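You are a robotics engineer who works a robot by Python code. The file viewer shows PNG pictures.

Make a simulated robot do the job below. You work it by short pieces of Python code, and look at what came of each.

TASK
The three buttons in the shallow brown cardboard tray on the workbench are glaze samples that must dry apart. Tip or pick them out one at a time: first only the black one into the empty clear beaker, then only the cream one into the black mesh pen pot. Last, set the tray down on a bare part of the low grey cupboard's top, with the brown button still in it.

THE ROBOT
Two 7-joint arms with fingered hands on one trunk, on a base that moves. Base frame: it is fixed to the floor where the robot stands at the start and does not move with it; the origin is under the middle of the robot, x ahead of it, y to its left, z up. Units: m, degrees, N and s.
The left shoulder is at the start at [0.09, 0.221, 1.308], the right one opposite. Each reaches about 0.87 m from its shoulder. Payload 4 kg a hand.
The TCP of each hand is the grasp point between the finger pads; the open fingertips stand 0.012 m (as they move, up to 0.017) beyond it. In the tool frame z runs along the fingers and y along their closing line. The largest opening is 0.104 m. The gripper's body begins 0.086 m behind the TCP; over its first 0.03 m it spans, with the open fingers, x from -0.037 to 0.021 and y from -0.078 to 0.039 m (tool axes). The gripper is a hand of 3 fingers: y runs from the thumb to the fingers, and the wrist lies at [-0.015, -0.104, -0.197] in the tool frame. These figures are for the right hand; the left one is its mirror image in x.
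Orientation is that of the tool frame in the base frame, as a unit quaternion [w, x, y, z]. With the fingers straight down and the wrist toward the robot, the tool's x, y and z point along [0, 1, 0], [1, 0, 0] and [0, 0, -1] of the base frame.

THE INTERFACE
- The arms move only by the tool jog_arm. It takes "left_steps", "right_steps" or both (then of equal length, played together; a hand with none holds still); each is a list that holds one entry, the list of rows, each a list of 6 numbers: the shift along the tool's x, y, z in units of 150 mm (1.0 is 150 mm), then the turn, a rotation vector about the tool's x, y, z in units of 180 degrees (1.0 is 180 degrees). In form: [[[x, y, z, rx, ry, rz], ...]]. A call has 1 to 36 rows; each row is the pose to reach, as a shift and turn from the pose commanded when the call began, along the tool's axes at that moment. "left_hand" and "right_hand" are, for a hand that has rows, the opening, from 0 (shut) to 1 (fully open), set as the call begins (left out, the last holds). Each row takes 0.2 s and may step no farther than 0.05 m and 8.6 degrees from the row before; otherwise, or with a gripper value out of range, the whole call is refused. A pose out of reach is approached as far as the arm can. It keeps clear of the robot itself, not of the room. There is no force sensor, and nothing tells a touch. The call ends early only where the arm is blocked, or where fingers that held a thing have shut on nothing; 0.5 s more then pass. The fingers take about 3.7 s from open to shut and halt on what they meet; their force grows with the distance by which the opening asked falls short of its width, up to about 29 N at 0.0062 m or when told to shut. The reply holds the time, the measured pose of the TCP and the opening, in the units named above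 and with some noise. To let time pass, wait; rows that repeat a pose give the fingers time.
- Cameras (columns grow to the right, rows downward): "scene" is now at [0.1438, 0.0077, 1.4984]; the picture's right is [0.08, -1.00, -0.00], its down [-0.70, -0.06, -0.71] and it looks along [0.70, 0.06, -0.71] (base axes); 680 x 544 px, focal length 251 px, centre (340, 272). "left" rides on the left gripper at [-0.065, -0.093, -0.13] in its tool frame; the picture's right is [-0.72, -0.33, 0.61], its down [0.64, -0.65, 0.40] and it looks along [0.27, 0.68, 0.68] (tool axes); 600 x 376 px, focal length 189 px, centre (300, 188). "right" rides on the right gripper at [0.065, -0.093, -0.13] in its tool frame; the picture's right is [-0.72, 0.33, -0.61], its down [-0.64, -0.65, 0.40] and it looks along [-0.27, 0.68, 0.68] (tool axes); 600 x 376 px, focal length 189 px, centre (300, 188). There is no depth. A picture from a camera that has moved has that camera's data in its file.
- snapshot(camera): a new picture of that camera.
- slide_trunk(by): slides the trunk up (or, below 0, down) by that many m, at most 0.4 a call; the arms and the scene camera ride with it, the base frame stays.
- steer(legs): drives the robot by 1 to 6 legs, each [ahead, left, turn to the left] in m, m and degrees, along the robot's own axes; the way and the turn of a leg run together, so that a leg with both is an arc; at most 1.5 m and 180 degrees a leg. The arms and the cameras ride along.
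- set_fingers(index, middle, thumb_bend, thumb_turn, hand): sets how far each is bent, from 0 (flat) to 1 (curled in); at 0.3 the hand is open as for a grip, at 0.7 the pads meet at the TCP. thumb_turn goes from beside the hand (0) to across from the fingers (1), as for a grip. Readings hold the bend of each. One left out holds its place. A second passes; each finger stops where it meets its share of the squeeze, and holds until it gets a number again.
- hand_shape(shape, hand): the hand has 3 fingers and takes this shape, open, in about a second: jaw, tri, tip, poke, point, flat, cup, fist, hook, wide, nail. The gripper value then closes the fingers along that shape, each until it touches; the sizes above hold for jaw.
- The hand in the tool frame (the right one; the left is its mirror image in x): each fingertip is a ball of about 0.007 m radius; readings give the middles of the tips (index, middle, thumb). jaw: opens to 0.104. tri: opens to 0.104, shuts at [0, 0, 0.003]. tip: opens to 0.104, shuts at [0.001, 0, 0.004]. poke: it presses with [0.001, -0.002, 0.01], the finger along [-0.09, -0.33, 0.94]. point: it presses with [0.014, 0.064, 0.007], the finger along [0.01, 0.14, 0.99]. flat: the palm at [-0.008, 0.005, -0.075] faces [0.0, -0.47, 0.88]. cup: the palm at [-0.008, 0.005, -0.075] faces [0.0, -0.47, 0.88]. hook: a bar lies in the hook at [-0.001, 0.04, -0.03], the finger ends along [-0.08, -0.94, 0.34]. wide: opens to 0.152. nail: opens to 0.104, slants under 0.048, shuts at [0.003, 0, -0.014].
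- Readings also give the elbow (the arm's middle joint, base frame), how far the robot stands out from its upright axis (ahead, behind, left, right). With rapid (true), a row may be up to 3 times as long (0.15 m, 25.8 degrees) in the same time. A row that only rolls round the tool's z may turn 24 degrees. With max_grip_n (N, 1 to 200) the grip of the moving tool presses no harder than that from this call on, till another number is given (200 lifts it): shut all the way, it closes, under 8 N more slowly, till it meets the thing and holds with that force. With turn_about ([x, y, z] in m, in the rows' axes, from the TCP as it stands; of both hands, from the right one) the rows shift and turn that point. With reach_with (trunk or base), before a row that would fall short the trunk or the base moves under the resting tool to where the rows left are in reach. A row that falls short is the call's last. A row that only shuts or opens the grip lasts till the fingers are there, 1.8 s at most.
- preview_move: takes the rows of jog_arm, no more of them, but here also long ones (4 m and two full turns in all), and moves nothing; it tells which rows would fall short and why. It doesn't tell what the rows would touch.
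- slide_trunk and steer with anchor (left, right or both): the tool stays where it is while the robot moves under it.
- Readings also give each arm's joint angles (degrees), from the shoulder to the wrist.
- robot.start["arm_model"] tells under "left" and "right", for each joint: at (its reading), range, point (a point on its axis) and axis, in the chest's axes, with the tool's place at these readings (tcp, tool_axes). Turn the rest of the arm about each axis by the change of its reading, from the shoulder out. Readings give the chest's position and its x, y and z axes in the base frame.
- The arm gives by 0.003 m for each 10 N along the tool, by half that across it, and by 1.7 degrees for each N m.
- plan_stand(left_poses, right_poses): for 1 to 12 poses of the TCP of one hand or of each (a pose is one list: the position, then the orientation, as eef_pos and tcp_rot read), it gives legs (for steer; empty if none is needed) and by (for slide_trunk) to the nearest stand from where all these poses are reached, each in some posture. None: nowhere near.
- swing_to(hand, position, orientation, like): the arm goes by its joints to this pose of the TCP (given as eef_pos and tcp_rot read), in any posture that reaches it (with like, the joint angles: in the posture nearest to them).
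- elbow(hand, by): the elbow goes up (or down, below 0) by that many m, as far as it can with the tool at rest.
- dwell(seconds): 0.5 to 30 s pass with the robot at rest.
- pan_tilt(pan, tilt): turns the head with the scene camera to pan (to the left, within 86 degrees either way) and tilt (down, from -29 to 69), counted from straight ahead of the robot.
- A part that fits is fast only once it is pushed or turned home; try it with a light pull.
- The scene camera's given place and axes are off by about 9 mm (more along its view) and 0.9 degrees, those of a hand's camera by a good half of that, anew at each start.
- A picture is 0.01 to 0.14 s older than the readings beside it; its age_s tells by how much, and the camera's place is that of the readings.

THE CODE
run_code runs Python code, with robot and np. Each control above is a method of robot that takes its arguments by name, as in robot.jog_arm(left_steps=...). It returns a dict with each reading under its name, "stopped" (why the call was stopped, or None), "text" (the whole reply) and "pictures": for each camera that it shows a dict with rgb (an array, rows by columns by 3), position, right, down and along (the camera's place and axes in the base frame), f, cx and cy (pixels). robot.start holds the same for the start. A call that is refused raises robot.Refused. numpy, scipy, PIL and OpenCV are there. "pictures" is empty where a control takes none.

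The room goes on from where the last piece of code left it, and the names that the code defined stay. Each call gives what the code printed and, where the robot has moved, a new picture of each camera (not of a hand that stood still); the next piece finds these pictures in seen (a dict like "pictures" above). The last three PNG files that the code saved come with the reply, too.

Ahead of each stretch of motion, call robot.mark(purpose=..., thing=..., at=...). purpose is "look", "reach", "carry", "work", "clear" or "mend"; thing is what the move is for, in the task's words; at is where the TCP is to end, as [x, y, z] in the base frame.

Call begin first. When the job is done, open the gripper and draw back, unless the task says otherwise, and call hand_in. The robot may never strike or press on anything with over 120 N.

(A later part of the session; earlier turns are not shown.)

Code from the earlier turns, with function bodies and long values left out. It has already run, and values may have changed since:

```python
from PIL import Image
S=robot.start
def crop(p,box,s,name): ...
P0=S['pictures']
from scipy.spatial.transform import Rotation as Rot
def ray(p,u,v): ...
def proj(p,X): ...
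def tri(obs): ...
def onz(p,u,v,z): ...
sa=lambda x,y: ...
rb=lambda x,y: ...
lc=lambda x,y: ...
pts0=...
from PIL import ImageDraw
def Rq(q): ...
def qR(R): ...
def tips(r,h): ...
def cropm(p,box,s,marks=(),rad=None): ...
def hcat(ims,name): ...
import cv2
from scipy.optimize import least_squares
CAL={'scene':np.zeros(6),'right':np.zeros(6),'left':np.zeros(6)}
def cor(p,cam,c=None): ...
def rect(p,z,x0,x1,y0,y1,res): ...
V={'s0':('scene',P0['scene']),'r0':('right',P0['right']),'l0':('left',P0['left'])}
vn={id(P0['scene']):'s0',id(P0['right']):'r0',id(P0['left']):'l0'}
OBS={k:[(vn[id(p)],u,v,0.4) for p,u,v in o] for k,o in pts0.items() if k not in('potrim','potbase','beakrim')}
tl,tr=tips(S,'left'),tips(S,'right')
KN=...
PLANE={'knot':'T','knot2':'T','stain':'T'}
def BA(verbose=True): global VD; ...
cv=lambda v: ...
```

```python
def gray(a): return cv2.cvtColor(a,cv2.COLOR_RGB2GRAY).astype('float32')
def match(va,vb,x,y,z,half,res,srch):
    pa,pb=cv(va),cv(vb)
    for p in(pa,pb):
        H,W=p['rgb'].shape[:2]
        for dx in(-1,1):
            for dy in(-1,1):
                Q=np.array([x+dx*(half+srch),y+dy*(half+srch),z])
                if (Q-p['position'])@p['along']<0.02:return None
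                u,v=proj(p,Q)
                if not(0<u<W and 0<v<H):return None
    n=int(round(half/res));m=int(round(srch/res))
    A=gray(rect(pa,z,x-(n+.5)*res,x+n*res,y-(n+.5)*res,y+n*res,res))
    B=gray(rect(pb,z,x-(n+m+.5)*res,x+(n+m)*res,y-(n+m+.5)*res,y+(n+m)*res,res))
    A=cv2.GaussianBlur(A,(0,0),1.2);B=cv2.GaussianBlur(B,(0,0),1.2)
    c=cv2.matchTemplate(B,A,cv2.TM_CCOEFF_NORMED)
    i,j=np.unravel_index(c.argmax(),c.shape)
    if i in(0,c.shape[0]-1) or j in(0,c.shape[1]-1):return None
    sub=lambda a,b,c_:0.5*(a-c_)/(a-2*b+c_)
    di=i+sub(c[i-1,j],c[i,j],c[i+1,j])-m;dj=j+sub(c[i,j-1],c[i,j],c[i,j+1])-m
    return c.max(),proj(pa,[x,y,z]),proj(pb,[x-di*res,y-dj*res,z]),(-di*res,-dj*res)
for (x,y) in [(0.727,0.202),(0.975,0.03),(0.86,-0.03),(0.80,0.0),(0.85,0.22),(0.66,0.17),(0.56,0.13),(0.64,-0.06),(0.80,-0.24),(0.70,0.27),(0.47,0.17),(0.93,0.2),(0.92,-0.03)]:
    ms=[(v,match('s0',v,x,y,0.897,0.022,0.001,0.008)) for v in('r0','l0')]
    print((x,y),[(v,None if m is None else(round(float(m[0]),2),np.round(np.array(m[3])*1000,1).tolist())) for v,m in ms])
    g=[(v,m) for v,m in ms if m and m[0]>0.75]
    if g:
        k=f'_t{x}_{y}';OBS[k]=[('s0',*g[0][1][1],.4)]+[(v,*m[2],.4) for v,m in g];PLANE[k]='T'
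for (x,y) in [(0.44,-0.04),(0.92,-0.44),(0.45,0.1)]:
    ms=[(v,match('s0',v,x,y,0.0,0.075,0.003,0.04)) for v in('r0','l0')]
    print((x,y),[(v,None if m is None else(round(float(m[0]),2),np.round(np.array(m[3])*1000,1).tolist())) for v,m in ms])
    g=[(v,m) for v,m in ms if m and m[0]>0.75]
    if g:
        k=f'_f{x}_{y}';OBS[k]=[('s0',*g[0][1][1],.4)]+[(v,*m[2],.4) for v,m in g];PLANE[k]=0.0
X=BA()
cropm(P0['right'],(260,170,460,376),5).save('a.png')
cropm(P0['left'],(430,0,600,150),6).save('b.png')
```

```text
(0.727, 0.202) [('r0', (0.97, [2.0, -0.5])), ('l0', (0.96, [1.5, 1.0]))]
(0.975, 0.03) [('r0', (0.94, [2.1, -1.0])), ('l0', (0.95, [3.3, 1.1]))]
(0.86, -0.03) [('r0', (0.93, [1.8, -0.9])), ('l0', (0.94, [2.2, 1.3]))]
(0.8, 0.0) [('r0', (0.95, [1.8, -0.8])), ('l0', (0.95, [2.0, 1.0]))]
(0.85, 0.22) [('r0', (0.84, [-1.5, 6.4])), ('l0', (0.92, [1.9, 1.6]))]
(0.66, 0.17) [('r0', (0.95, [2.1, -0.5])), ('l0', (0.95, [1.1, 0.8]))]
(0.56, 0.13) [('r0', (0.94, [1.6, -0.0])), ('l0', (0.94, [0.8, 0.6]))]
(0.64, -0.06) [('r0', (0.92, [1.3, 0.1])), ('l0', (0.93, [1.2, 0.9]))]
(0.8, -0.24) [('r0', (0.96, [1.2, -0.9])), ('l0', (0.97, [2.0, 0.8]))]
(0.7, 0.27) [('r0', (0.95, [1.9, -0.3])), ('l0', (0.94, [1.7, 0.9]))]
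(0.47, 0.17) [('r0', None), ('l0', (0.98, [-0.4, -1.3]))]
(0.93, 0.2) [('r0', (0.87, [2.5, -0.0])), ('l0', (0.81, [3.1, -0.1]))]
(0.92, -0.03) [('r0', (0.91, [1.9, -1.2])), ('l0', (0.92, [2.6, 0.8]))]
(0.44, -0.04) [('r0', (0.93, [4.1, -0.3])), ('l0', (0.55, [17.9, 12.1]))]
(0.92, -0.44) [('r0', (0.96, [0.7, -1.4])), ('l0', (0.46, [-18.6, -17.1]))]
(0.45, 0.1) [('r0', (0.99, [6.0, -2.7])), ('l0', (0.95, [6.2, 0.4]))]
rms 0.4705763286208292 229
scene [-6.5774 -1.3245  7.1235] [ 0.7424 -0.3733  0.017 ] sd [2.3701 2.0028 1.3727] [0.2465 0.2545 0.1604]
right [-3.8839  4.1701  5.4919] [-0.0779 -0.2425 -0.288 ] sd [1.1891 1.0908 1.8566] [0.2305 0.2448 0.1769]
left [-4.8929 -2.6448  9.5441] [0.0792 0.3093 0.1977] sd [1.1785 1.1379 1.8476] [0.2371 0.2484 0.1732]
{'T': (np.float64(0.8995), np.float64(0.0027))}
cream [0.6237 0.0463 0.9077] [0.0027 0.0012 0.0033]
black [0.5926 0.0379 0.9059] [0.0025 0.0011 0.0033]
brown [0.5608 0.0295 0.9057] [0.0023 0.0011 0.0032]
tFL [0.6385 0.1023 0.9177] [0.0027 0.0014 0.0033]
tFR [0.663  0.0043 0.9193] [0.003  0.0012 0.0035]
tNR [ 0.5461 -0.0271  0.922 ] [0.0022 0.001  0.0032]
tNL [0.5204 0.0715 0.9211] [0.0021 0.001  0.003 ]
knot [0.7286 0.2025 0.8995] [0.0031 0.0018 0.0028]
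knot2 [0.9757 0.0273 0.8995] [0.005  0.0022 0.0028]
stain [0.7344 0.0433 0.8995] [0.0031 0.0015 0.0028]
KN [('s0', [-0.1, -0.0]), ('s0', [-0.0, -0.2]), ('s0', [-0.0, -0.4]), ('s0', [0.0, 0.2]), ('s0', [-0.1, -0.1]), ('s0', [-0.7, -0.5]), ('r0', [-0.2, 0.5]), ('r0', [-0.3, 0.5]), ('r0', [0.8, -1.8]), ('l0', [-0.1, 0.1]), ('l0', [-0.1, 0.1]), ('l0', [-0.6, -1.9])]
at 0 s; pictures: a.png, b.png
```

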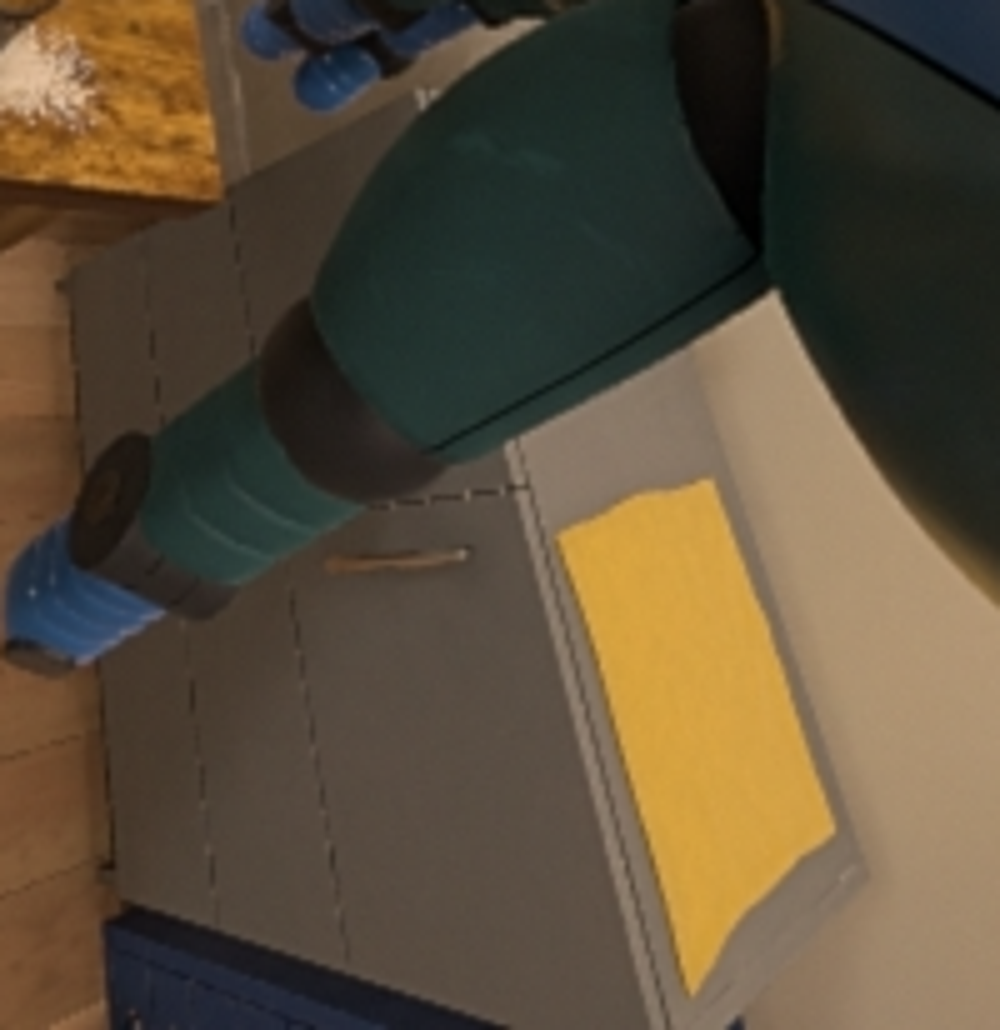

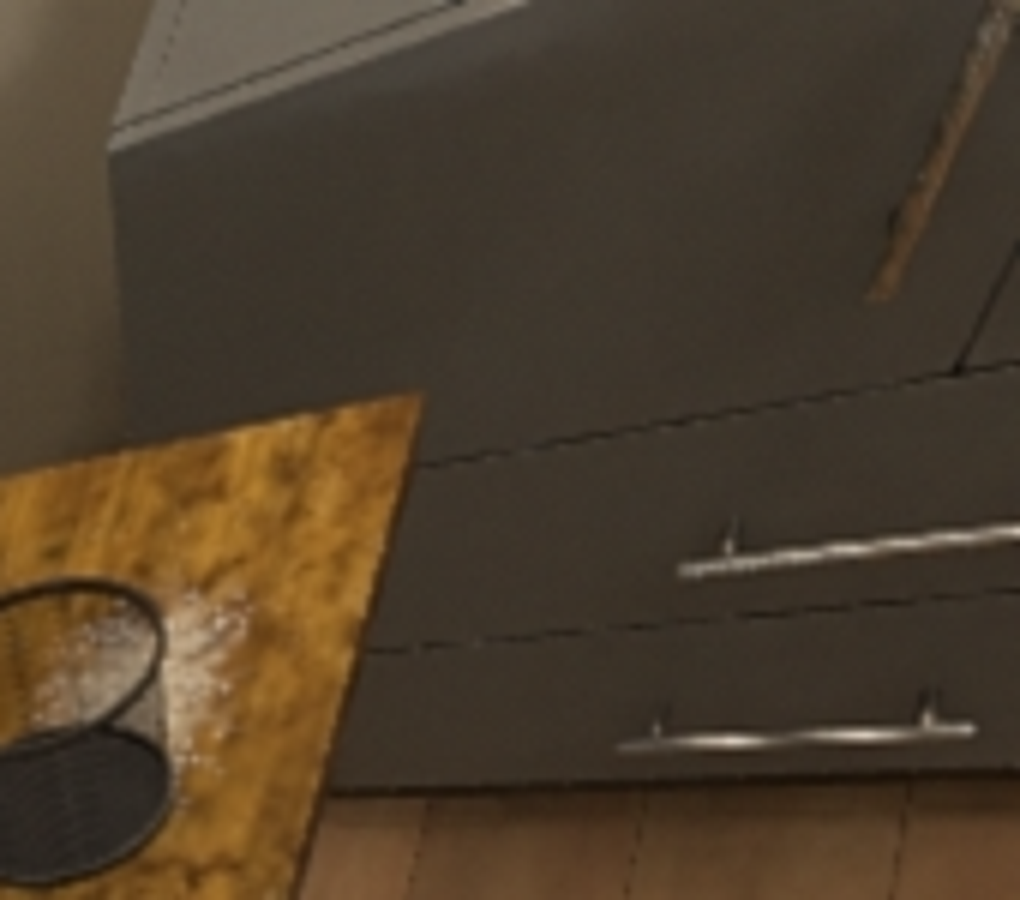

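```python
OBS['_t0.85_0.22']=[o for o in OBS['_t0.85_0.22'] if o[0]!='r0']; OBS.pop('_t0.47_0.17')
s4=lambda x,y:('s0',420+x/4,180+y/4,.6)
r5=lambda x,y:('r0',260+x/5,170+y/5,.6)
l6=lambda x,y:('l0',430+x/6,y/6,.6)
OBS['cloth1']=[s4(661,459),r5(557,535)]
OBS['cloth2']=[s4(805,324),r5(712,478)]
OBS['doorgap']=[s4(596,437),r5(528,487)]
OBS['doorbot']=[s4(414,627),l6(957,372)]
OBS['h1']=[s4(290,634),l6(678,572)]
OBS['h2']=[s4(227,711),l6(617,747)]
OBS['h3']=[s4(340,820),l6(977,729)]
OBS['tcorner']=[s4(149,383),r5(224,198),l6(424,393)]
OBS['foot']=[s4(63,598),r5(57,287)]
OBS['foot2']=[s4(530,1075),r5(103,876)]
X=BA()
for k in('potrim','potbase','beakrim'):
    print(k,tri([(cv(vn[id(p)]),u,v) for p,u,v in pts0[k]]))
zc=X['doorgap'][2]
def grid(a,x1,y1,res,step=0.1):
    im=Image.fromarray(a);d=ImageDraw.Draw(im)
    for x in np.arange(np.floor(x1/step)*step,x1-res*a.shape[0],-step):
        r=(x1-x)/res;d.line([0,r,12,r],fill='cyan');d.text((14,r-5),f'{x:.2f}',fill='cyan')
        for y in np.arange(np.floor(y1/step)*step,y1-res*a.shape[1],-step):
            c=(y1-y)/res;d.line([c-2,r,c+2,r],fill='cyan');d.line([c,r-2,c,r+2],fill='cyan')
    for y in np.arange(np.floor(y1/step)*step,y1-res*a.shape[1],-step):
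        c=(y1-y)/res;d.text((c-10,2),f'{y:.2f}',fill='cyan')
    return im
grid(rect(cv('s0'),zc,-0.3,1.3,-1.5,0.3,0.002),1.3,0.3,0.002).save('a.png')
hcat([grid(rect(cv(v),1.0,0.65,0.82,-0.18,0.17,0.0006),0.82,0.17,0.0006,0.05) for v in('r0','l0')],'b.png')
hcat([grid(rect(cv(v),0.906,0.50,0.69,-0.05,0.13,0.0004),0.69,0.13,0.0004,0.02) for v in('s0','r0','l0')],'c.png')
```

```text
rms 0.3140284324814829 264
scene [-6.6613 -1.3045  7.4472] [ 0.764  -0.3783  0.0732] sd [2.3606 2.0134 1.3504] [0.2477 0.2536 0.1572]
right [-3.5368  4.6182  6.1461] [ 0.0066 -0.2981 -0.2651] sd [1.1744 1.0781 1.747 ] [0.232  0.2427 0.1744]
left [-4.7827 -2.4962  9.6816] [0.0922 0.268  0.1582] sd [1.1685 1.1166 1.8335] [0.2387 0.2452 0.1667]
{'T': (np.float64(0.899), np.float64(0.0027))}
cream [0.6242 0.0465 0.9076] [0.0026 0.0012 0.0033]
black [0.593  0.0381 0.9058] [0.0025 0.0011 0.0032]
brown [0.5613 0.0296 0.9055] [0.0023 0.0011 0.0031]
tFL [0.6389 0.1024 0.9177] [0.0027 0.0014 0.0032]
tFR [0.6635 0.0044 0.9192] [0.0029 0.0012 0.0034]
tNR [ 0.5465 -0.027   0.9218] [0.0022 0.001  0.0031]
tNL [0.5208 0.0717 0.9209] [0.0021 0.001  0.0029]
knot [0.7293 0.2031 0.899 ] [0.0031 0.0018 0.0027]
knot2 [0.9768 0.0277 0.899 ] [0.0049 0.0022 0.0028]
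stain [0.7351 0.0436 0.8991] [0.003  0.0015 0.0027]
cloth1 [ 0.8141 -0.8092  0.8008] [0.0143 0.0194 0.0161]
cloth2 [ 1.0126 -1.0592  0.8047] [0.0228 0.0304 0.0192]
doorgap [ 0.8325 -0.761   0.8047] [0.016  0.02   0.0175]
doorbot [ 0.8312 -0.7573  0.4801] [0.0082 0.0113 0.0121]
h1 [ 0.8831 -0.6833  0.3692] [0.0098 0.0118 0.0153]
h2 [ 0.875  -0.6728  0.1835] [0.0108 0.0128 0.0196]
h3 [ 0.7407 -0.7789  0.1712] [0.0085 0.0126 0.0174]
tcorner [ 0.7706 -0.3184  0.9014] [0.005  0.0039 0.0051]
foot [ 1.1589 -0.5475  0.0089] [0.0454 0.0263 0.0711]
foot2 [ 0.5191 -1.0012 -0.003 ] [0.0083 0.0211 0.0307]
KN [('s0', [-0.2, 0.1]), ('s0', [-0.1, -0.1]), ('s0', [-0.0, -0.3]), ('s0', [0.1, 0.1]), ('s0', [0.0, -0.2]), ('s0', [-0.5, -0.6]), ('r0', [-0.3, 0.3]), ('r0', [-0.3, 0.4]), ('r0', [0.3, -1.6]), ('l0', [-0.1, -0.0]), ('l0', [-0.1, 0.0]), ('l0', [-0.6, -1.8])]
potrim (array([ 0.7162, -0.102 ,  0.998 ]), [array([-0.1, -0.1]), array([0.2, 0.1]), array([0.1, 0.2])])
potbase (array([ 0.7187, -0.1031,  0.9073]), [array([-0.4, -0.2]), array([0.1, 0.4]), array([ 0.1, -0.2])])
beakrim (array([0.7417, 0.1035, 0.9974]), [array([-0.1, -0.1]), array([ 0.3, -0.1]), array([0.2, 0.2])])
at 0 s; pictures: a.png, b.png, c.png
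```

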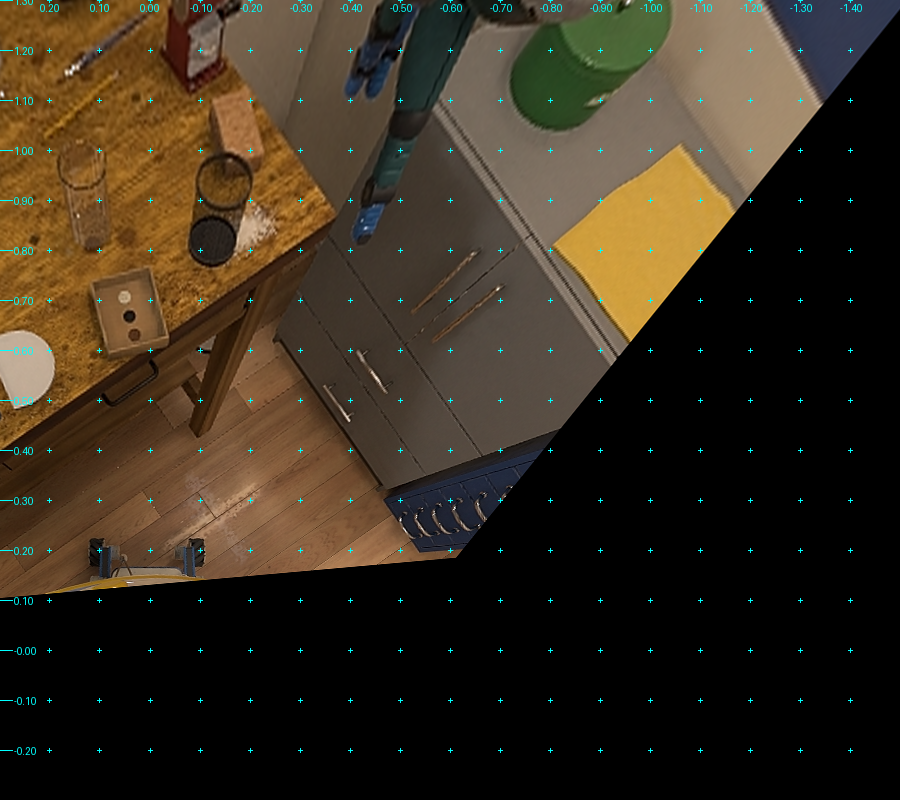

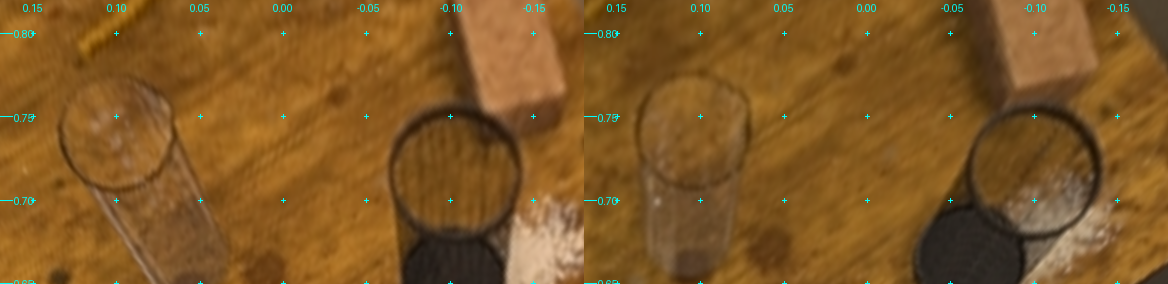

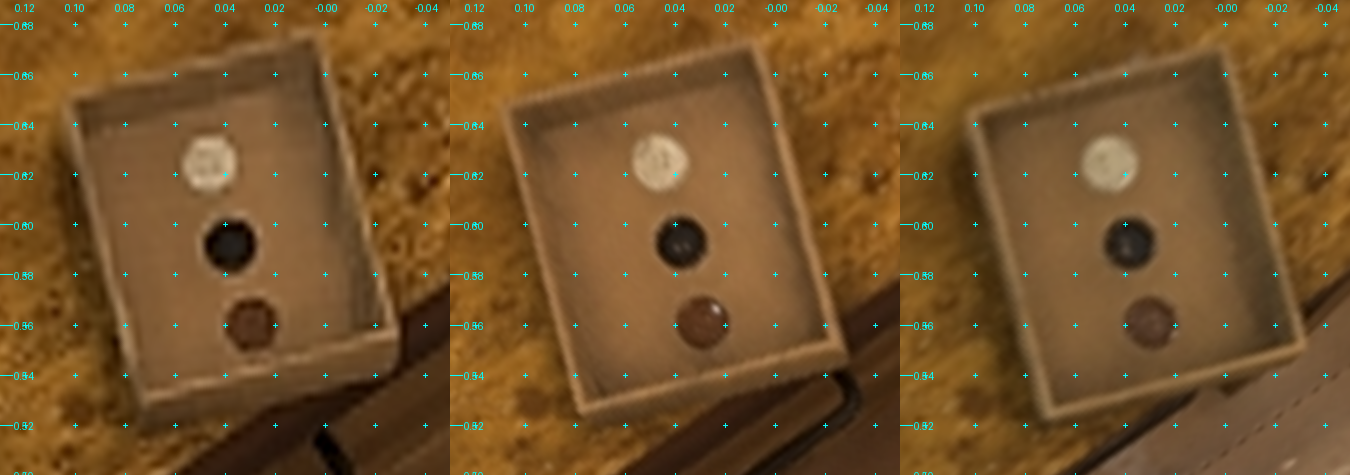

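```python
from scipy.spatial.transform import Slerp
from scipy.interpolate import PchipInterpolator
R0=np.array([[0,1,0],[1,0,0],[0,0,-1.]])
def Ry(yaw,pitch=0): return Rot.from_euler('z',yaw,degrees=True).as_matrix()@Rot.from_euler('y',-pitch,degrees=True).as_matrix()@R0
CMD={'left':(np.array(S['left_eef_pos']),Rq(S['left_tcp_rot']))}
def rows(poses,h='left'):
    p0,Rc=CMD[h]
    return [[*map(float,Rc.T@(np.array(p)-p0)/0.15),*map(float,Rot.from_matrix(Rc.T@R).as_rotvec()/np.pi)] for p,R in poses]
route=[([0.593,0.038,0.96],Ry(-75)),([0.593,0.038,0.90],Ry(-75)),([0.593,0.038,0.98],Ry(-75)),([0.66,0.07,1.04],Ry(-55)),([0.742,0.1035,1.03],Ry(-40)),([0.742,0.1035,0.98],Ry(-40)),([0.742,0.1035,1.03],Ry(-40)),([0.624,0.046,0.98],Ry(-75)),([0.624,0.046,0.90],Ry(-75)),([0.65,0.0,1.04],Ry(-60)),([0.717,-0.102,1.03],Ry(-35)),([0.717,-0.102,0.97],Ry(-35))]
r=robot.preview_move(left_steps=[rows(route)]);print(r['text'])
print(robot.plan_stand(left_poses=[[*p,*qR(R)] for p,R in route]))
cropm(P0['scene'],(235,180,375,260),8).save('a.png')
```

```text
every row is in reach
left fingertips at the last pose, as now bent (base frame): [[0.76, -0.139, 0.969], [0.771, -0.126, 0.968], [0.668, -0.067, 0.97]]
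{'stopped': None, 'text': 'legs: [[0.15, 0.0, 0.0]]\nby: 0.0', 'legs': [[0.15, 0.0, 0.0]], 'by': 0.0, 'pictures': {}}
at 0 s; pictures: scene, a.png
```

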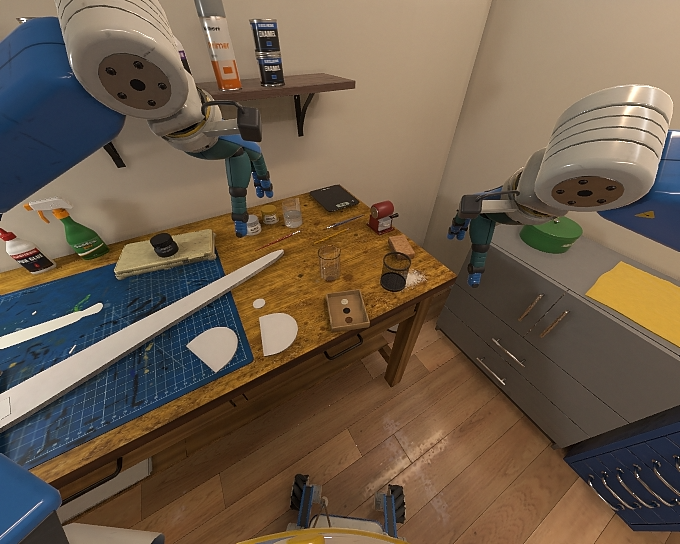

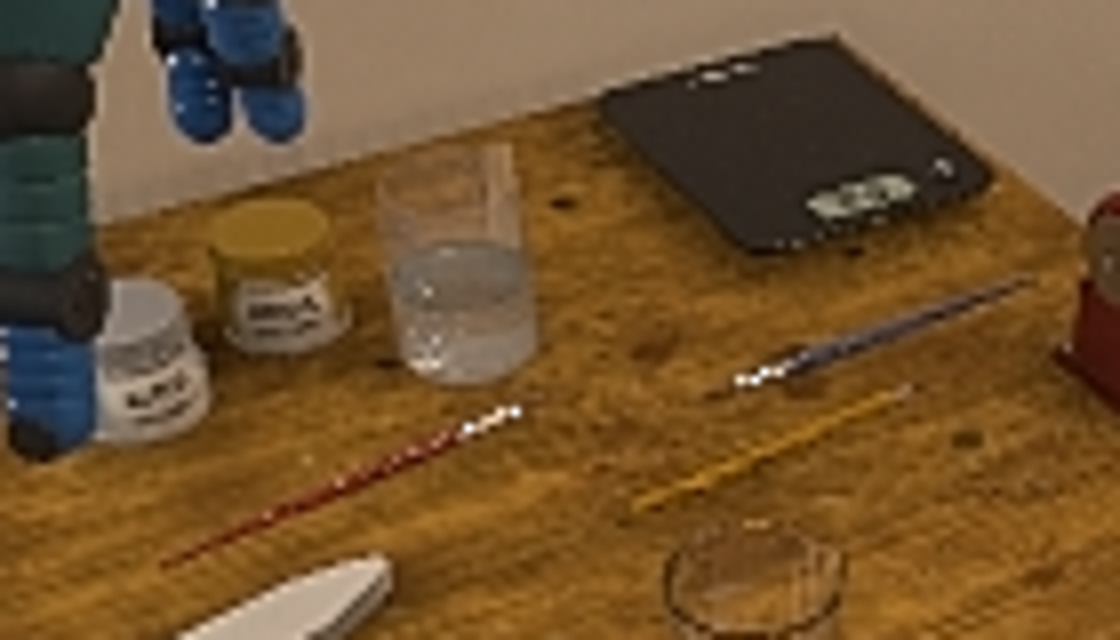

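```python
def path(wps,h='left',vs=0.04,vr=7.0,nmin=3):
    P=[CMD[h][0]]+[np.array(p,float) for p,R in wps];Rs=[CMD[h][1]]+[R for p,R in wps]
    rv=[Rot.from_matrix(R@Rs[0].T).as_rotvec() for R in Rs]
    d=[max(np.linalg.norm(P[i+1]-P[i])/vs,np.degrees(np.linalg.norm(rv[i+1]-rv[i]))/vr,1e-3) for i in range(len(P)-1)]
    s=np.concatenate([[0],np.cumsum(d)])
    fp=PchipInterpolator(s,np.array(P));fr=PchipInterpolator(s,np.array(rv))
    n=max(nmin,int(np.ceil(s[-1]*1.5)))
    t=np.arange(1,n+1)/n;u=(3*t*t-2*t**3)*s[-1]
    return [(fp(a),Rot.from_rotvec(fr(a)).as_matrix()@Rs[0]) for a in u]
def go(poses,h='left',hand=None,**kw):
    a={h+'_steps':[rows(poses,h)]}
    if hand is not None:a[h+'_hand']=float(hand)
    r=robot.jog_arm(**a,**kw)
    if r['stopped'] is None: CMD[h]=(np.array(poses[-1][0],float),poses[-1][1])
    else: CMD[h]=(np.array(r[h+'_eef_pos']),Rq(r[h+'_tcp_rot']))
    show(r,h);print('aim',np.array(poses[-1][0]),'rot err',np.degrees(Rot.from_matrix(Rq(r[h+'_tcp_rot'])@poses[-1][1].T).as_rotvec()))
    return r
def show(r,h='left'):
    print('t',r['t'],'stopped',r['stopped'],*[f"{k}={r[h+'_'+k]}" for k in('eef_pos','opening','bend','fingertips','joint angles','elbow')],'chest',r['chest position'],'base',r['robot x, y, heading'],sep=' | ')
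    print('tips world',tips(r,h).round(4).tolist())
YAW=-75.2
robot.mark(purpose='reach',thing='black button',at=[0.595,0.039,0.90])
r=robot.hand_shape(shape='nail',hand='left');show(r)
Rg=Ry(YAW)
tgt=np.array([0.593,0.038,0.935])-Rg@np.array([-0.003,0,0])
r1=go(path([([0.58,0.055,1.02],Ry(-66)),(tgt,Rg)]),hand=0.032/0.104)
print(r1['text'])
```

```text
t | 0.9 | stopped | None | eef_pos=[0.4915, 0.1826, 1.2876] | opening=0.103 | bend=[0.31, 0.9, 0.3, 0.97] | fingertips=[[0.0001, 0.0586, 0.0029], [0.0087, -0.0042, -0.0423], [-0.0002, -0.0595, 0.0015]] | joint angles=[71.9, 71.1, -32.0, 125.7, 77.5, -101.3, 64.6] | elbow=[0.2875, 0.4702, 1.3425] | chest | [0.004, -0.0, 1.2935] | base | [-0.0007, 0.0028, -0.0]
tips world [[0.5501, 0.1827, 1.2846], [0.4874, 0.1914, 1.3299], [0.432, 0.1824, 1.2862]]
t | 5.6 | stopped | None | eef_pos=[0.5941, 0.0397, 0.9371] | opening=0.0327 | bend=[0.7, 0.93, 0.5, 1.0] | fingertips=[[-0.0018, 0.0243, -0.0136], [0.0084, -0.0031, -0.0466], [-0.0021, -0.0238, -0.0152]] | joint angles=[50.9, 36.5, -52.6, 80.7, 81.8, -58.0, -35.3] | elbow=[0.3402, 0.3572, 1.154] | chest | [0.0035, -0.0011, 1.293] | base | [-0.0007, 0.0028, -0.0]
tips world [[0.5985, 0.0157, 0.9507], [0.6014, 0.0447, 0.9837], [0.586, 0.0622, 0.9523]]
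aim [0.5959 0.0388 0.935 ] rot err [ 0.1136  0.0148 -0.0952]
t: 5.6
left_eef_pos: [0.5941, 0.0397, 0.9371]
left_tcp_rot: [-0.001, 0.992, 0.128, 0.0]
left_opening: 0.0327
left_shape: nail
left_bend: [0.7, 0.93, 0.5, 1.0]
left_fingertips: [[-0.0018, 0.0243, -0.0136], [0.0084, -0.0031, -0.0466], [-0.0021, -0.0238, -0.0152]]
left_joint angles: [50.9, 36.5, -52.6, 80.7, 81.8, -58.0, -35.3]
left_elbow: [0.3402, 0.3572, 1.154]
right_eef_pos: [0.4843, -0.161, 1.2208]
right_tcp_rot: [-0.001, 0.707, 0.707, -0.001]
right_opening: 0.1036
right_shape: jaw
right_bend: [0.3, 0.3, 0.3, 0.97]
right_fingertips: [[0.0061, 0.0584, 0.0028], [-0.011, 0.0591, 0.0036], [-0.0004, -0.0593, 0.002]]
right_joint angles: [66.0, 68.3, -36.9, 132.5, -110.8, 98.3, -108.8]
right_elbow: [0.2979, -0.4695, 1.3142]
left joints allow a turn about the tool's z of: [70.0, -200.0]
trunk travel left (down, up): [-0.709, 0.231]
robot x, y, heading: [-0.0007, 0.0028, -0.0]
stands out: [0.645, 0.33, 0.434, 0.541]
chest position: [0.0035, -0.0011, 1.293]
chest axes: [[1.0, 0.0, -0.0027], [0.0, 1.0, 0.0004], [0.0027, -0.0004, 1.0]]
head pan, tilt: [4.8, 44.9]
at 6 s; pictures: scene, left
```

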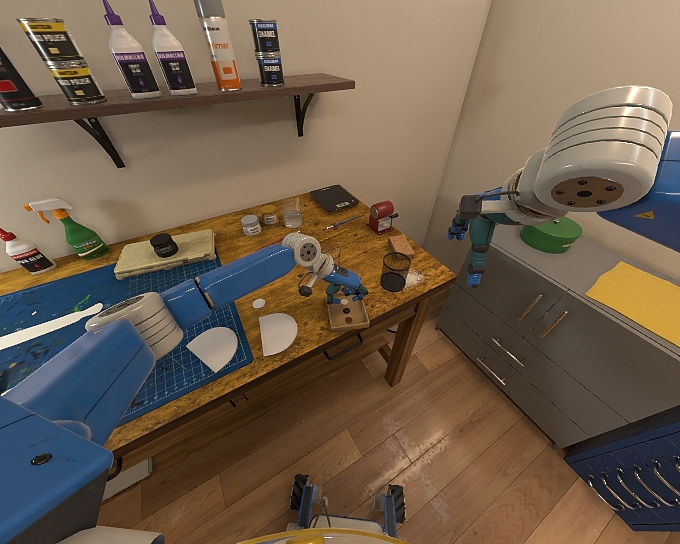

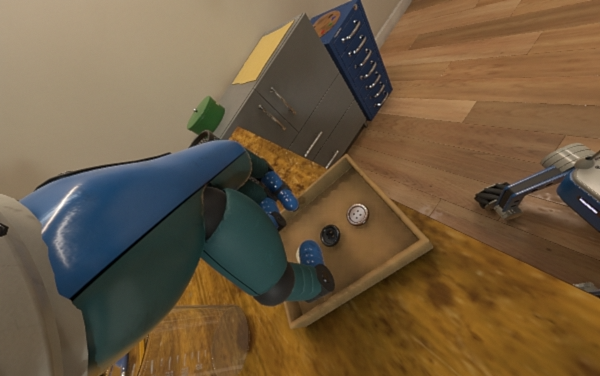

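```python
def snap(c): 
    r=robot.snapshot(camera=c);return r['pictures'][c],r
pl,rl=snap('left');pr,rr=snap('right');ps,rs=snap('scene')
for r in(rl,rr,rs):print(r.get('t'),r.get('left_eef_pos'),r.get('left_fingertips'))
V['l1']=('left',pl);V['r1']=('right',pr);V['s1']=('scene',ps)
T1=tips(r1,'left')
mk=[X[k] for k in('black','brown','cream','tFL','tNR','tNL')]
cropm(cv('l1'),(250,140,445,340),6,list(T1)+mk,.007).save('a.png')
hcat([cropm(cv('r1'),(100,90,220,215),6,list(T1[[0,2]]),.007),cropm(cv('s1'),(310,255,380,335),9,list(T1[[0,2]]),.007)],'b.png')
cropm(cv('l1'),(170,0,400,180),5).save('c.png')
```

```text
None None None
None None None
None None None
at 6 s; pictures: a.png, b.png, c.png
```

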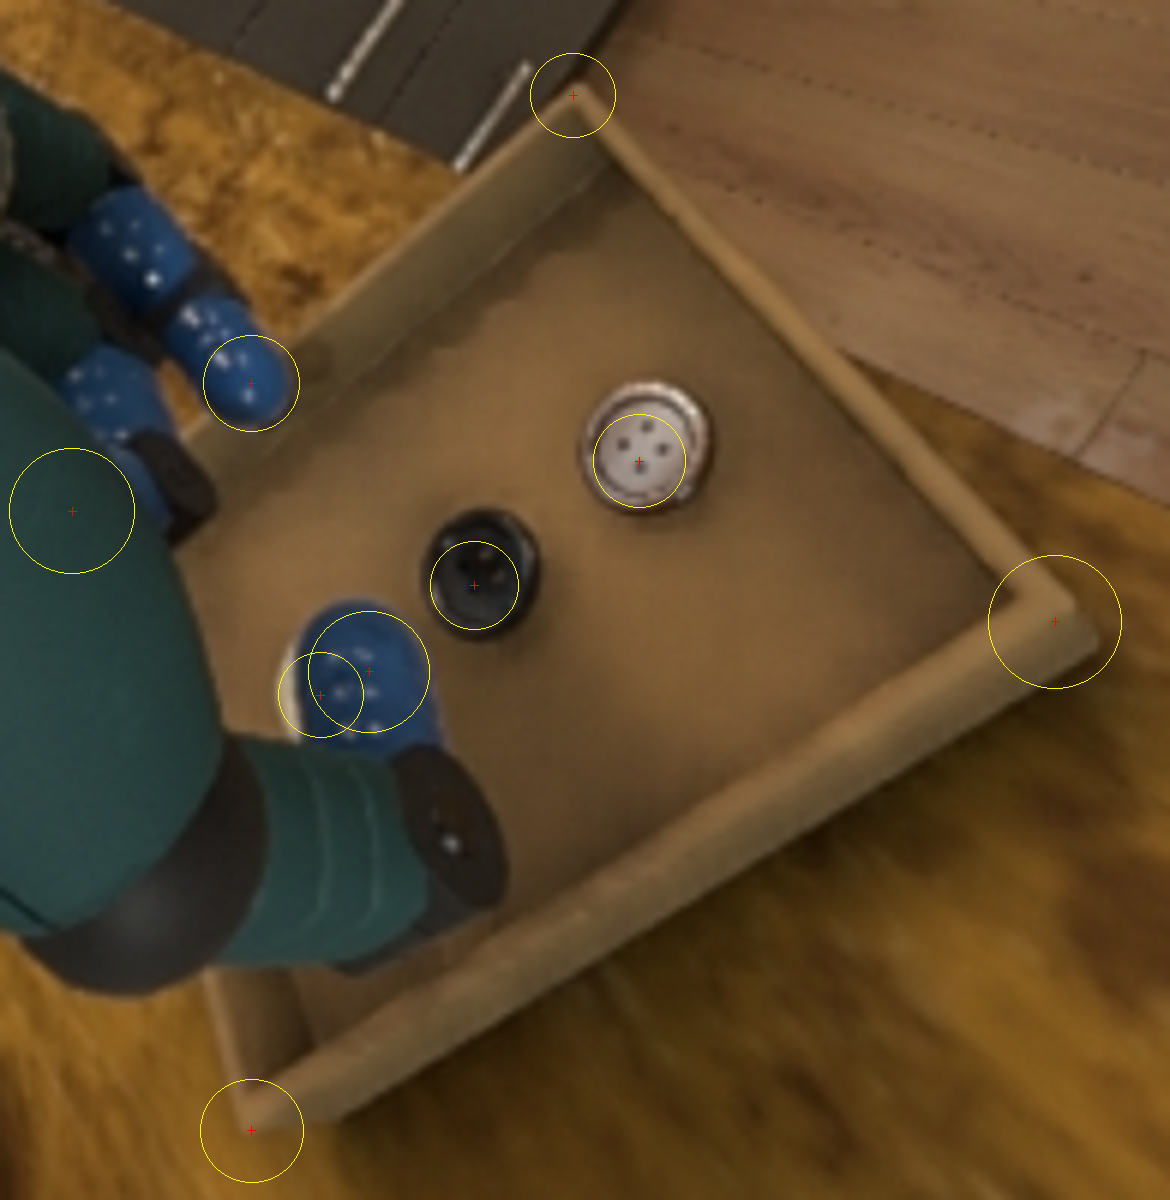

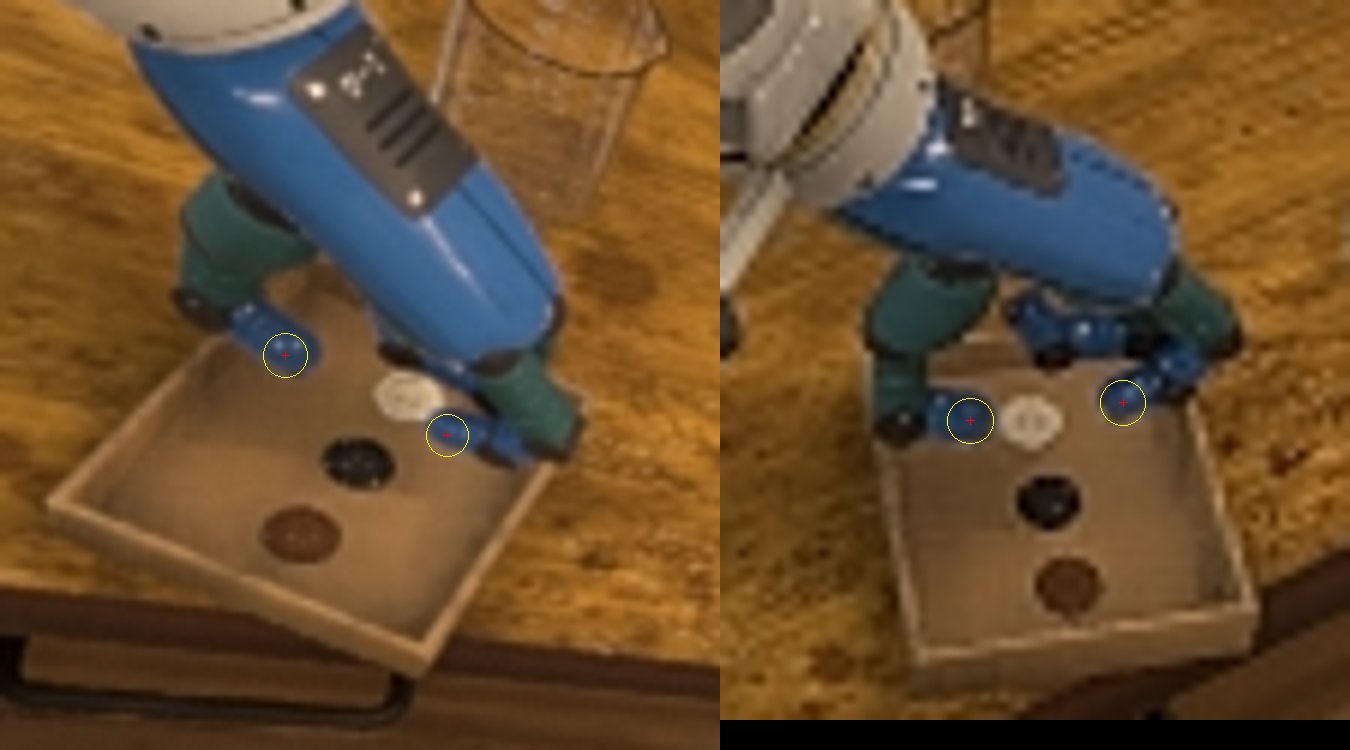

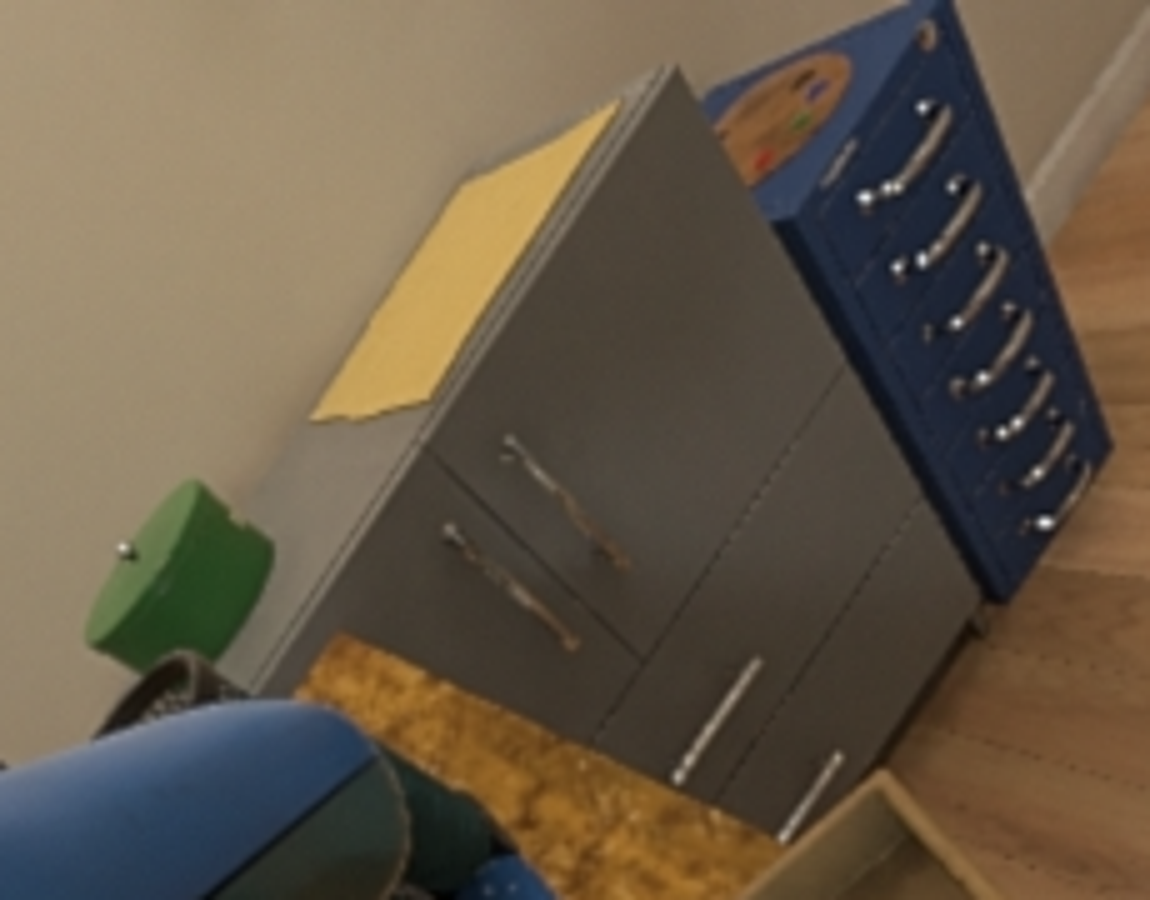

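```python
la=lambda x,y,s=.5:('l1',250+x/6,140+y/6,s)
lb=lambda x,y,s=.5:('l1',170+x/5,y/5,s)
OBS['black'].append(la(481,571));OBS['brown'].append(la(645,446))
OBS['tNR'].append(la(578,92,.8));OBS['tNL'].append(la(1046,603,1.2));OBS['tFL'].append(la(258,1105,1.5))
for k,xy in dict(cloth1=(431,400),cloth2=(308,421),doorgap=(421,442),doorbot=(641,659),h1=(676,783),h2=(781,842),h3=(840,755),tcorner=(339,632),foot2=(985,635)).items():OBS[k].append(lb(*xy))
OBS['cloth3']=[r5(693,996),lb(621,100)];OBS['cloth4']=[r5(836,830),lb(463,185)]
OBS['knob']=[s4(546,163),lb(127,550)]
KN+=[('l1',T1[0],250+245/6,140+378/6,.7),('l1',T1[2],250+362/6,140+665/6,1.2)]
KN+=[('r1',T1[0],100+448/6,90+431/6,.7),('r1',T1[2],100+294/6,90+350/6,1)]
KN+=[('s1',T1[0],310+(1124-720)/9,255+398/9,.7),('s1',T1[2],310+(970-720)/9,255+417/9,1)]
OBS['black']+=[('r1',100+359/6,90+463/6,.4),('s1',310+(1048-720)/9,255+502/9,.4)]
OBS['brown']+=[('r1',100+301/6,90+534/6,.4),('s1',310+(1067-720)/9,255+587/9,.4)]
OBS['cream']+=[('r1',100+409/6,90+396/6,.4),('s1',310+(1030-720)/9,255+421/9,.4)]
OBS['thumbIP']=[la(452,835,1.5),('r1',100+191/6,90+305/6,1),('s1',310+(897-720)/9,255+427/9,1)]
OBS['floorNR']=[la(618,160,1)]
X=BA()
p1=np.array(r1['left_eef_pos']);R1=Rq(r1['left_tcp_rot'])
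print('thumbIP tool',R1.T@(X['thumbIP']-p1))
def rectp(p,O,ex,ey,a0,a1,b0,b1,res):
    A,B=np.meshgrid(np.arange(a0,a1,res),np.arange(b0,b1,res))
    Pn=O+A.reshape(-1,1)*ex+B.reshape(-1,1)*ey
    uv=proj(p,Pn).reshape(*A.shape,2).astype('float32')-0.5
    im=Image.fromarray(cv2.remap(np.clip(np.asarray(p['rgb'])*1.5,0,255).astype('uint8'),uv[...,0],uv[...,1],cv2.INTER_CUBIC));d=ImageDraw.Draw(im)
    for a in np.arange(np.ceil(a0*100),a1*100):
        d.text(((a/100-a0)/res,2),str(int(a*10)),fill='cyan')
        for b in np.arange(np.ceil(b0*100),b1*100):
            c=(a/100-a0)/res;r=(b/100-b0)/res;d.line([c-2,r,c+2,r],fill='cyan');d.line([c,r-2,c,r+2],fill='cyan');d.text((2,r),str(int(b*10)),fill='cyan')
    return im
cv=lambda v:cor(V[v][1],V[v][0],CAL[V[v][0]]+VD.get(v,0))
for v,n in zip(('l1','r1','s1'),'abc'):
    rectp(cv(v),p1+R1@[-0.002,0,0],R1[:,1],R1[:,2],-0.08,0.08,-0.08,0.02,0.00016).save(n+'.png')
```

```text
rms 0.49739678797179004 352
scene [-5.7891 -2.7062  6.4749] [ 0.5514 -0.4483  0.0003] sd [1.9459 1.3075 1.1911] [0.1304 0.1901 0.1477]
right [-2.7567  4.8751  5.972 ] [-0.0688 -0.4823 -0.4509] sd [0.9874 0.9123 1.1618] [0.1624 0.1524 0.1425]
left [-4.6144 -2.9446  8.2702] [-0.1674  0.3642  0.1502] sd [0.6076 0.7684 1.1256] [0.1668 0.1187 0.1405]
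{'T': (np.float64(0.8985), np.float64(0.0017))}
cream [0.6219 0.0462 0.9077] [0.0013 0.0008 0.0022]
black [0.5908 0.0377 0.9056] [0.0008 0.0006 0.0014]
brown [0.5588 0.0293 0.9059] [0.0007 0.0006 0.0013]
tFL [0.6364 0.102  0.9181] [0.0015 0.0008 0.0022]
tFR [0.6613 0.0043 0.9191] [0.0017 0.0009 0.0027]
tNR [ 0.545  -0.0274  0.9207] [0.0008 0.0007 0.0015]
tNL [0.519  0.0711 0.921 ] [0.0008 0.0006 0.0017]
knot [0.7267 0.203  0.8986] [0.0016 0.0012 0.0017]
knot2 [0.9734 0.0282 0.8986] [0.0025 0.0017 0.0018]
stain [0.7329 0.0436 0.8986] [0.0015 0.001  0.0017]
cloth1 [ 0.8154 -0.8116  0.798 ] [0.0043 0.0066 0.0042]
cloth2 [ 1.0186 -1.0657  0.7994] [0.007  0.0106 0.0053]
doorgap [ 0.8381 -0.7705  0.7942] [0.0044 0.0064 0.0043]
doorbot [ 0.8287 -0.7558  0.4815] [0.0049 0.0083 0.0082]
h1 [ 0.8812 -0.6842  0.3668] [0.0059 0.0089 0.0106]
h2 [ 0.848  -0.648   0.2242] [0.01   0.0122 0.0196]
h3 [ 0.7408 -0.7852  0.1618] [0.0049 0.0102 0.0134]
tcorner [ 0.7712 -0.3202  0.8981] [0.0023 0.0025 0.0023]
foot [ 1.1584 -0.549   0.0009] [0.0452 0.0261 0.0715]
foot2 [ 0.5212 -1.0173 -0.0238] [0.0043 0.0123 0.0158]
cloth3 [ 0.559  -1.0158  0.7987] [0.0035 0.0109 0.005 ]
cloth4 [ 0.759  -1.2639  0.7993] [0.0059 0.0168 0.0062]
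knob [ 1.1459 -0.8215  0.8964] [0.0076 0.0083 0.0041]
thumbIP [0.5747 0.0838 0.9597] [0.0016 0.0008 0.0027]
KN [('s0', [-0.2, -0.0]), ('s0', [-0.0, -0.2]), ('s0', [-0.0, -0.3]), ('s0', [-0.1, 0.1]), ('s0', [-0.2, -0.2]), ('s0', [-1.0, -0.4]), ('r0', [-0.4, -0.2]), ('r0', [-0.4, -0.0]), ('r0', [-0.5, -2.6]), ('l0', [-0.6, -0.4]), ('l0', [-0.5, -0.5]), ('l0', [-1.9, -3.8]), ('l1', [0.7, 0.4]), ('l1', [0.5, 0.1]), ('r1', [0.5, 0.1]), ('r1', [-0.6, 0.1]), ('s1', [-0.1, 0.1]), ('s1', [0.0, -0.0])]
thumbIP tool [-0.0076 -0.0477 -0.0225]
at 6 s; pictures: a.png, b.png, c.png
```

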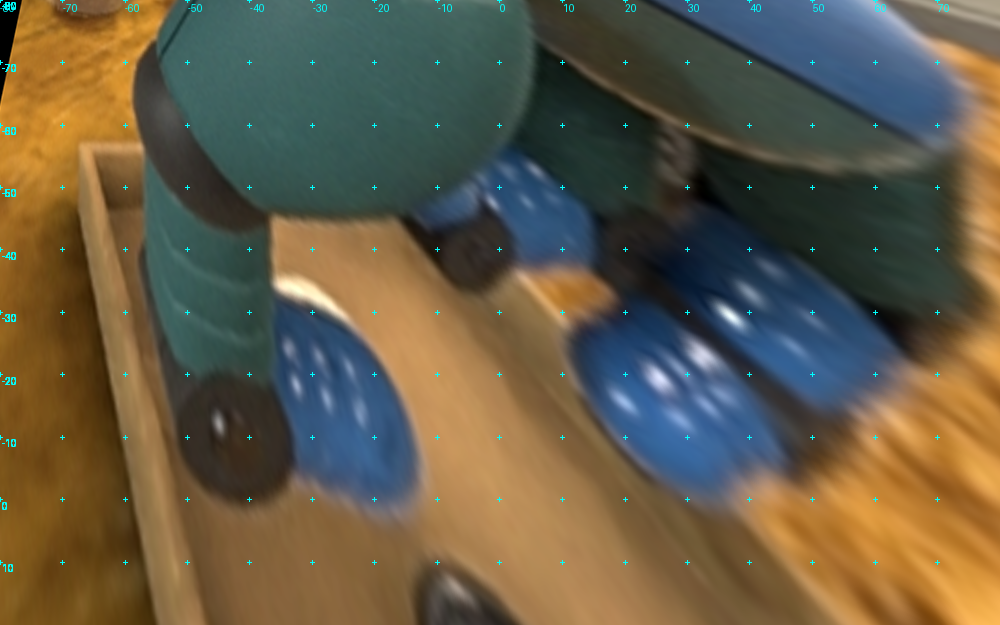

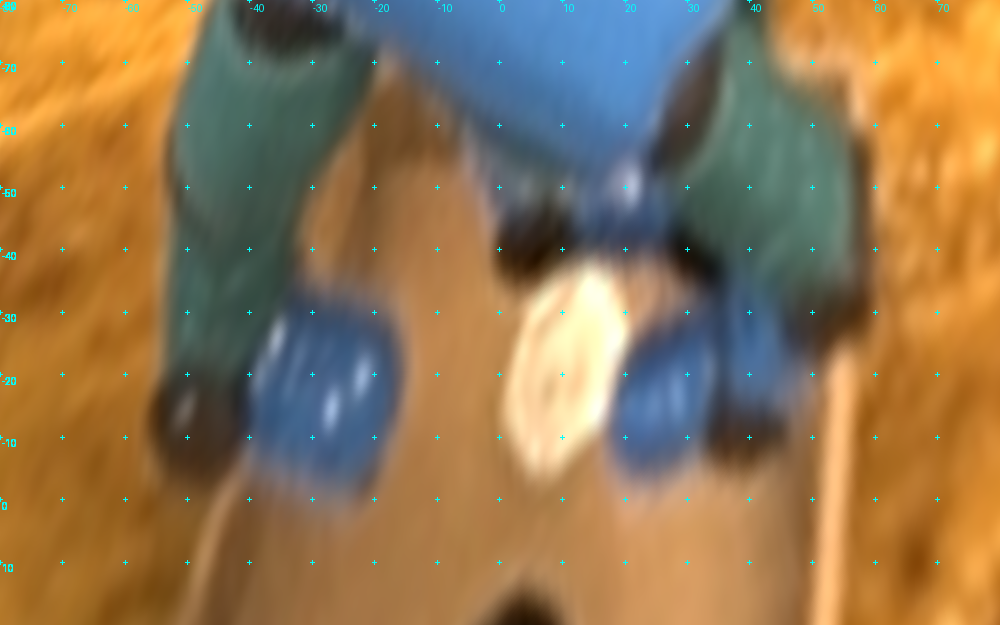

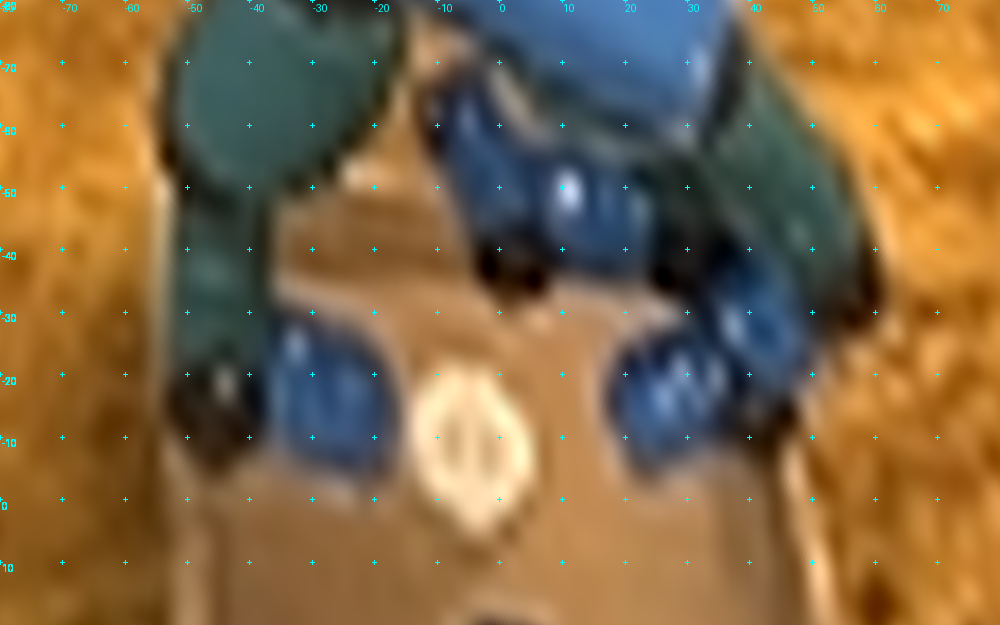

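```python
C=np.mean([X[k] for k in('tFL','tFR','tNR','tNL')],0)
ea=(X['tFL']+X['tFR']-X['tNL']-X['tNR']);ea[2]=0;ea/=np.linalg.norm(ea)
eb=np.array([ea[1],-ea[0],0]) # to the right
print(C,np.degrees(np.arctan2(ea[1],ea[0])))
for k in('cream','black','brown','tFL','tFR','tNR','tNL'):print(k,((X[k]-C)@ea).round(4),((X[k]-C)@eb).round(4),X[k][2].round(4))
hcat([rectp(cv(v),np.array([*C[:2],0.9205]),eb,-ea,-0.065,0.065,-0.075,0.075,0.0002) for v in('l1','r0')],'a.png')
hcat([rectp(cv(v),np.array([*C[:2],0.9055]),eb,-ea,-0.065,0.065,-0.075,0.075,0.0002) for v in('l1','r0')],'b.png')
cropm(cv('l1'),(310,195,380,255),14).save('c.png')
print('cam in tool',R1.T@(cv('l1')['position']-p1))
for z in(0.900,0.902,0.904):
    q=onz(cv('l1'),250+618/6,140+160/6,z)-C;print(z,q@ea,q@eb)
```

```text
[0.5904 0.0375 0.9197] 14.990437597328448
cream 0.0327 -0.0003 0.9077
black 0.0004 -0.0001 0.9056
brown -0.0326 -0.0002 0.9059
tFL 0.0611 -0.0504 0.9181
tFR 0.0599 0.0504 0.9191
tNR -0.0607 0.051 0.9207
tNL -0.0603 -0.051 0.921
cam in tool [-0.0605 -0.0828 -0.1285]
0.9 -0.05820319416702742 0.05061226173615056
0.902 -0.05817672699288112 0.04898760059579195
0.904 -0.058150259818734826 0.047362939455433364
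at 6 s; pictures: a.png, b.png, c.png
```

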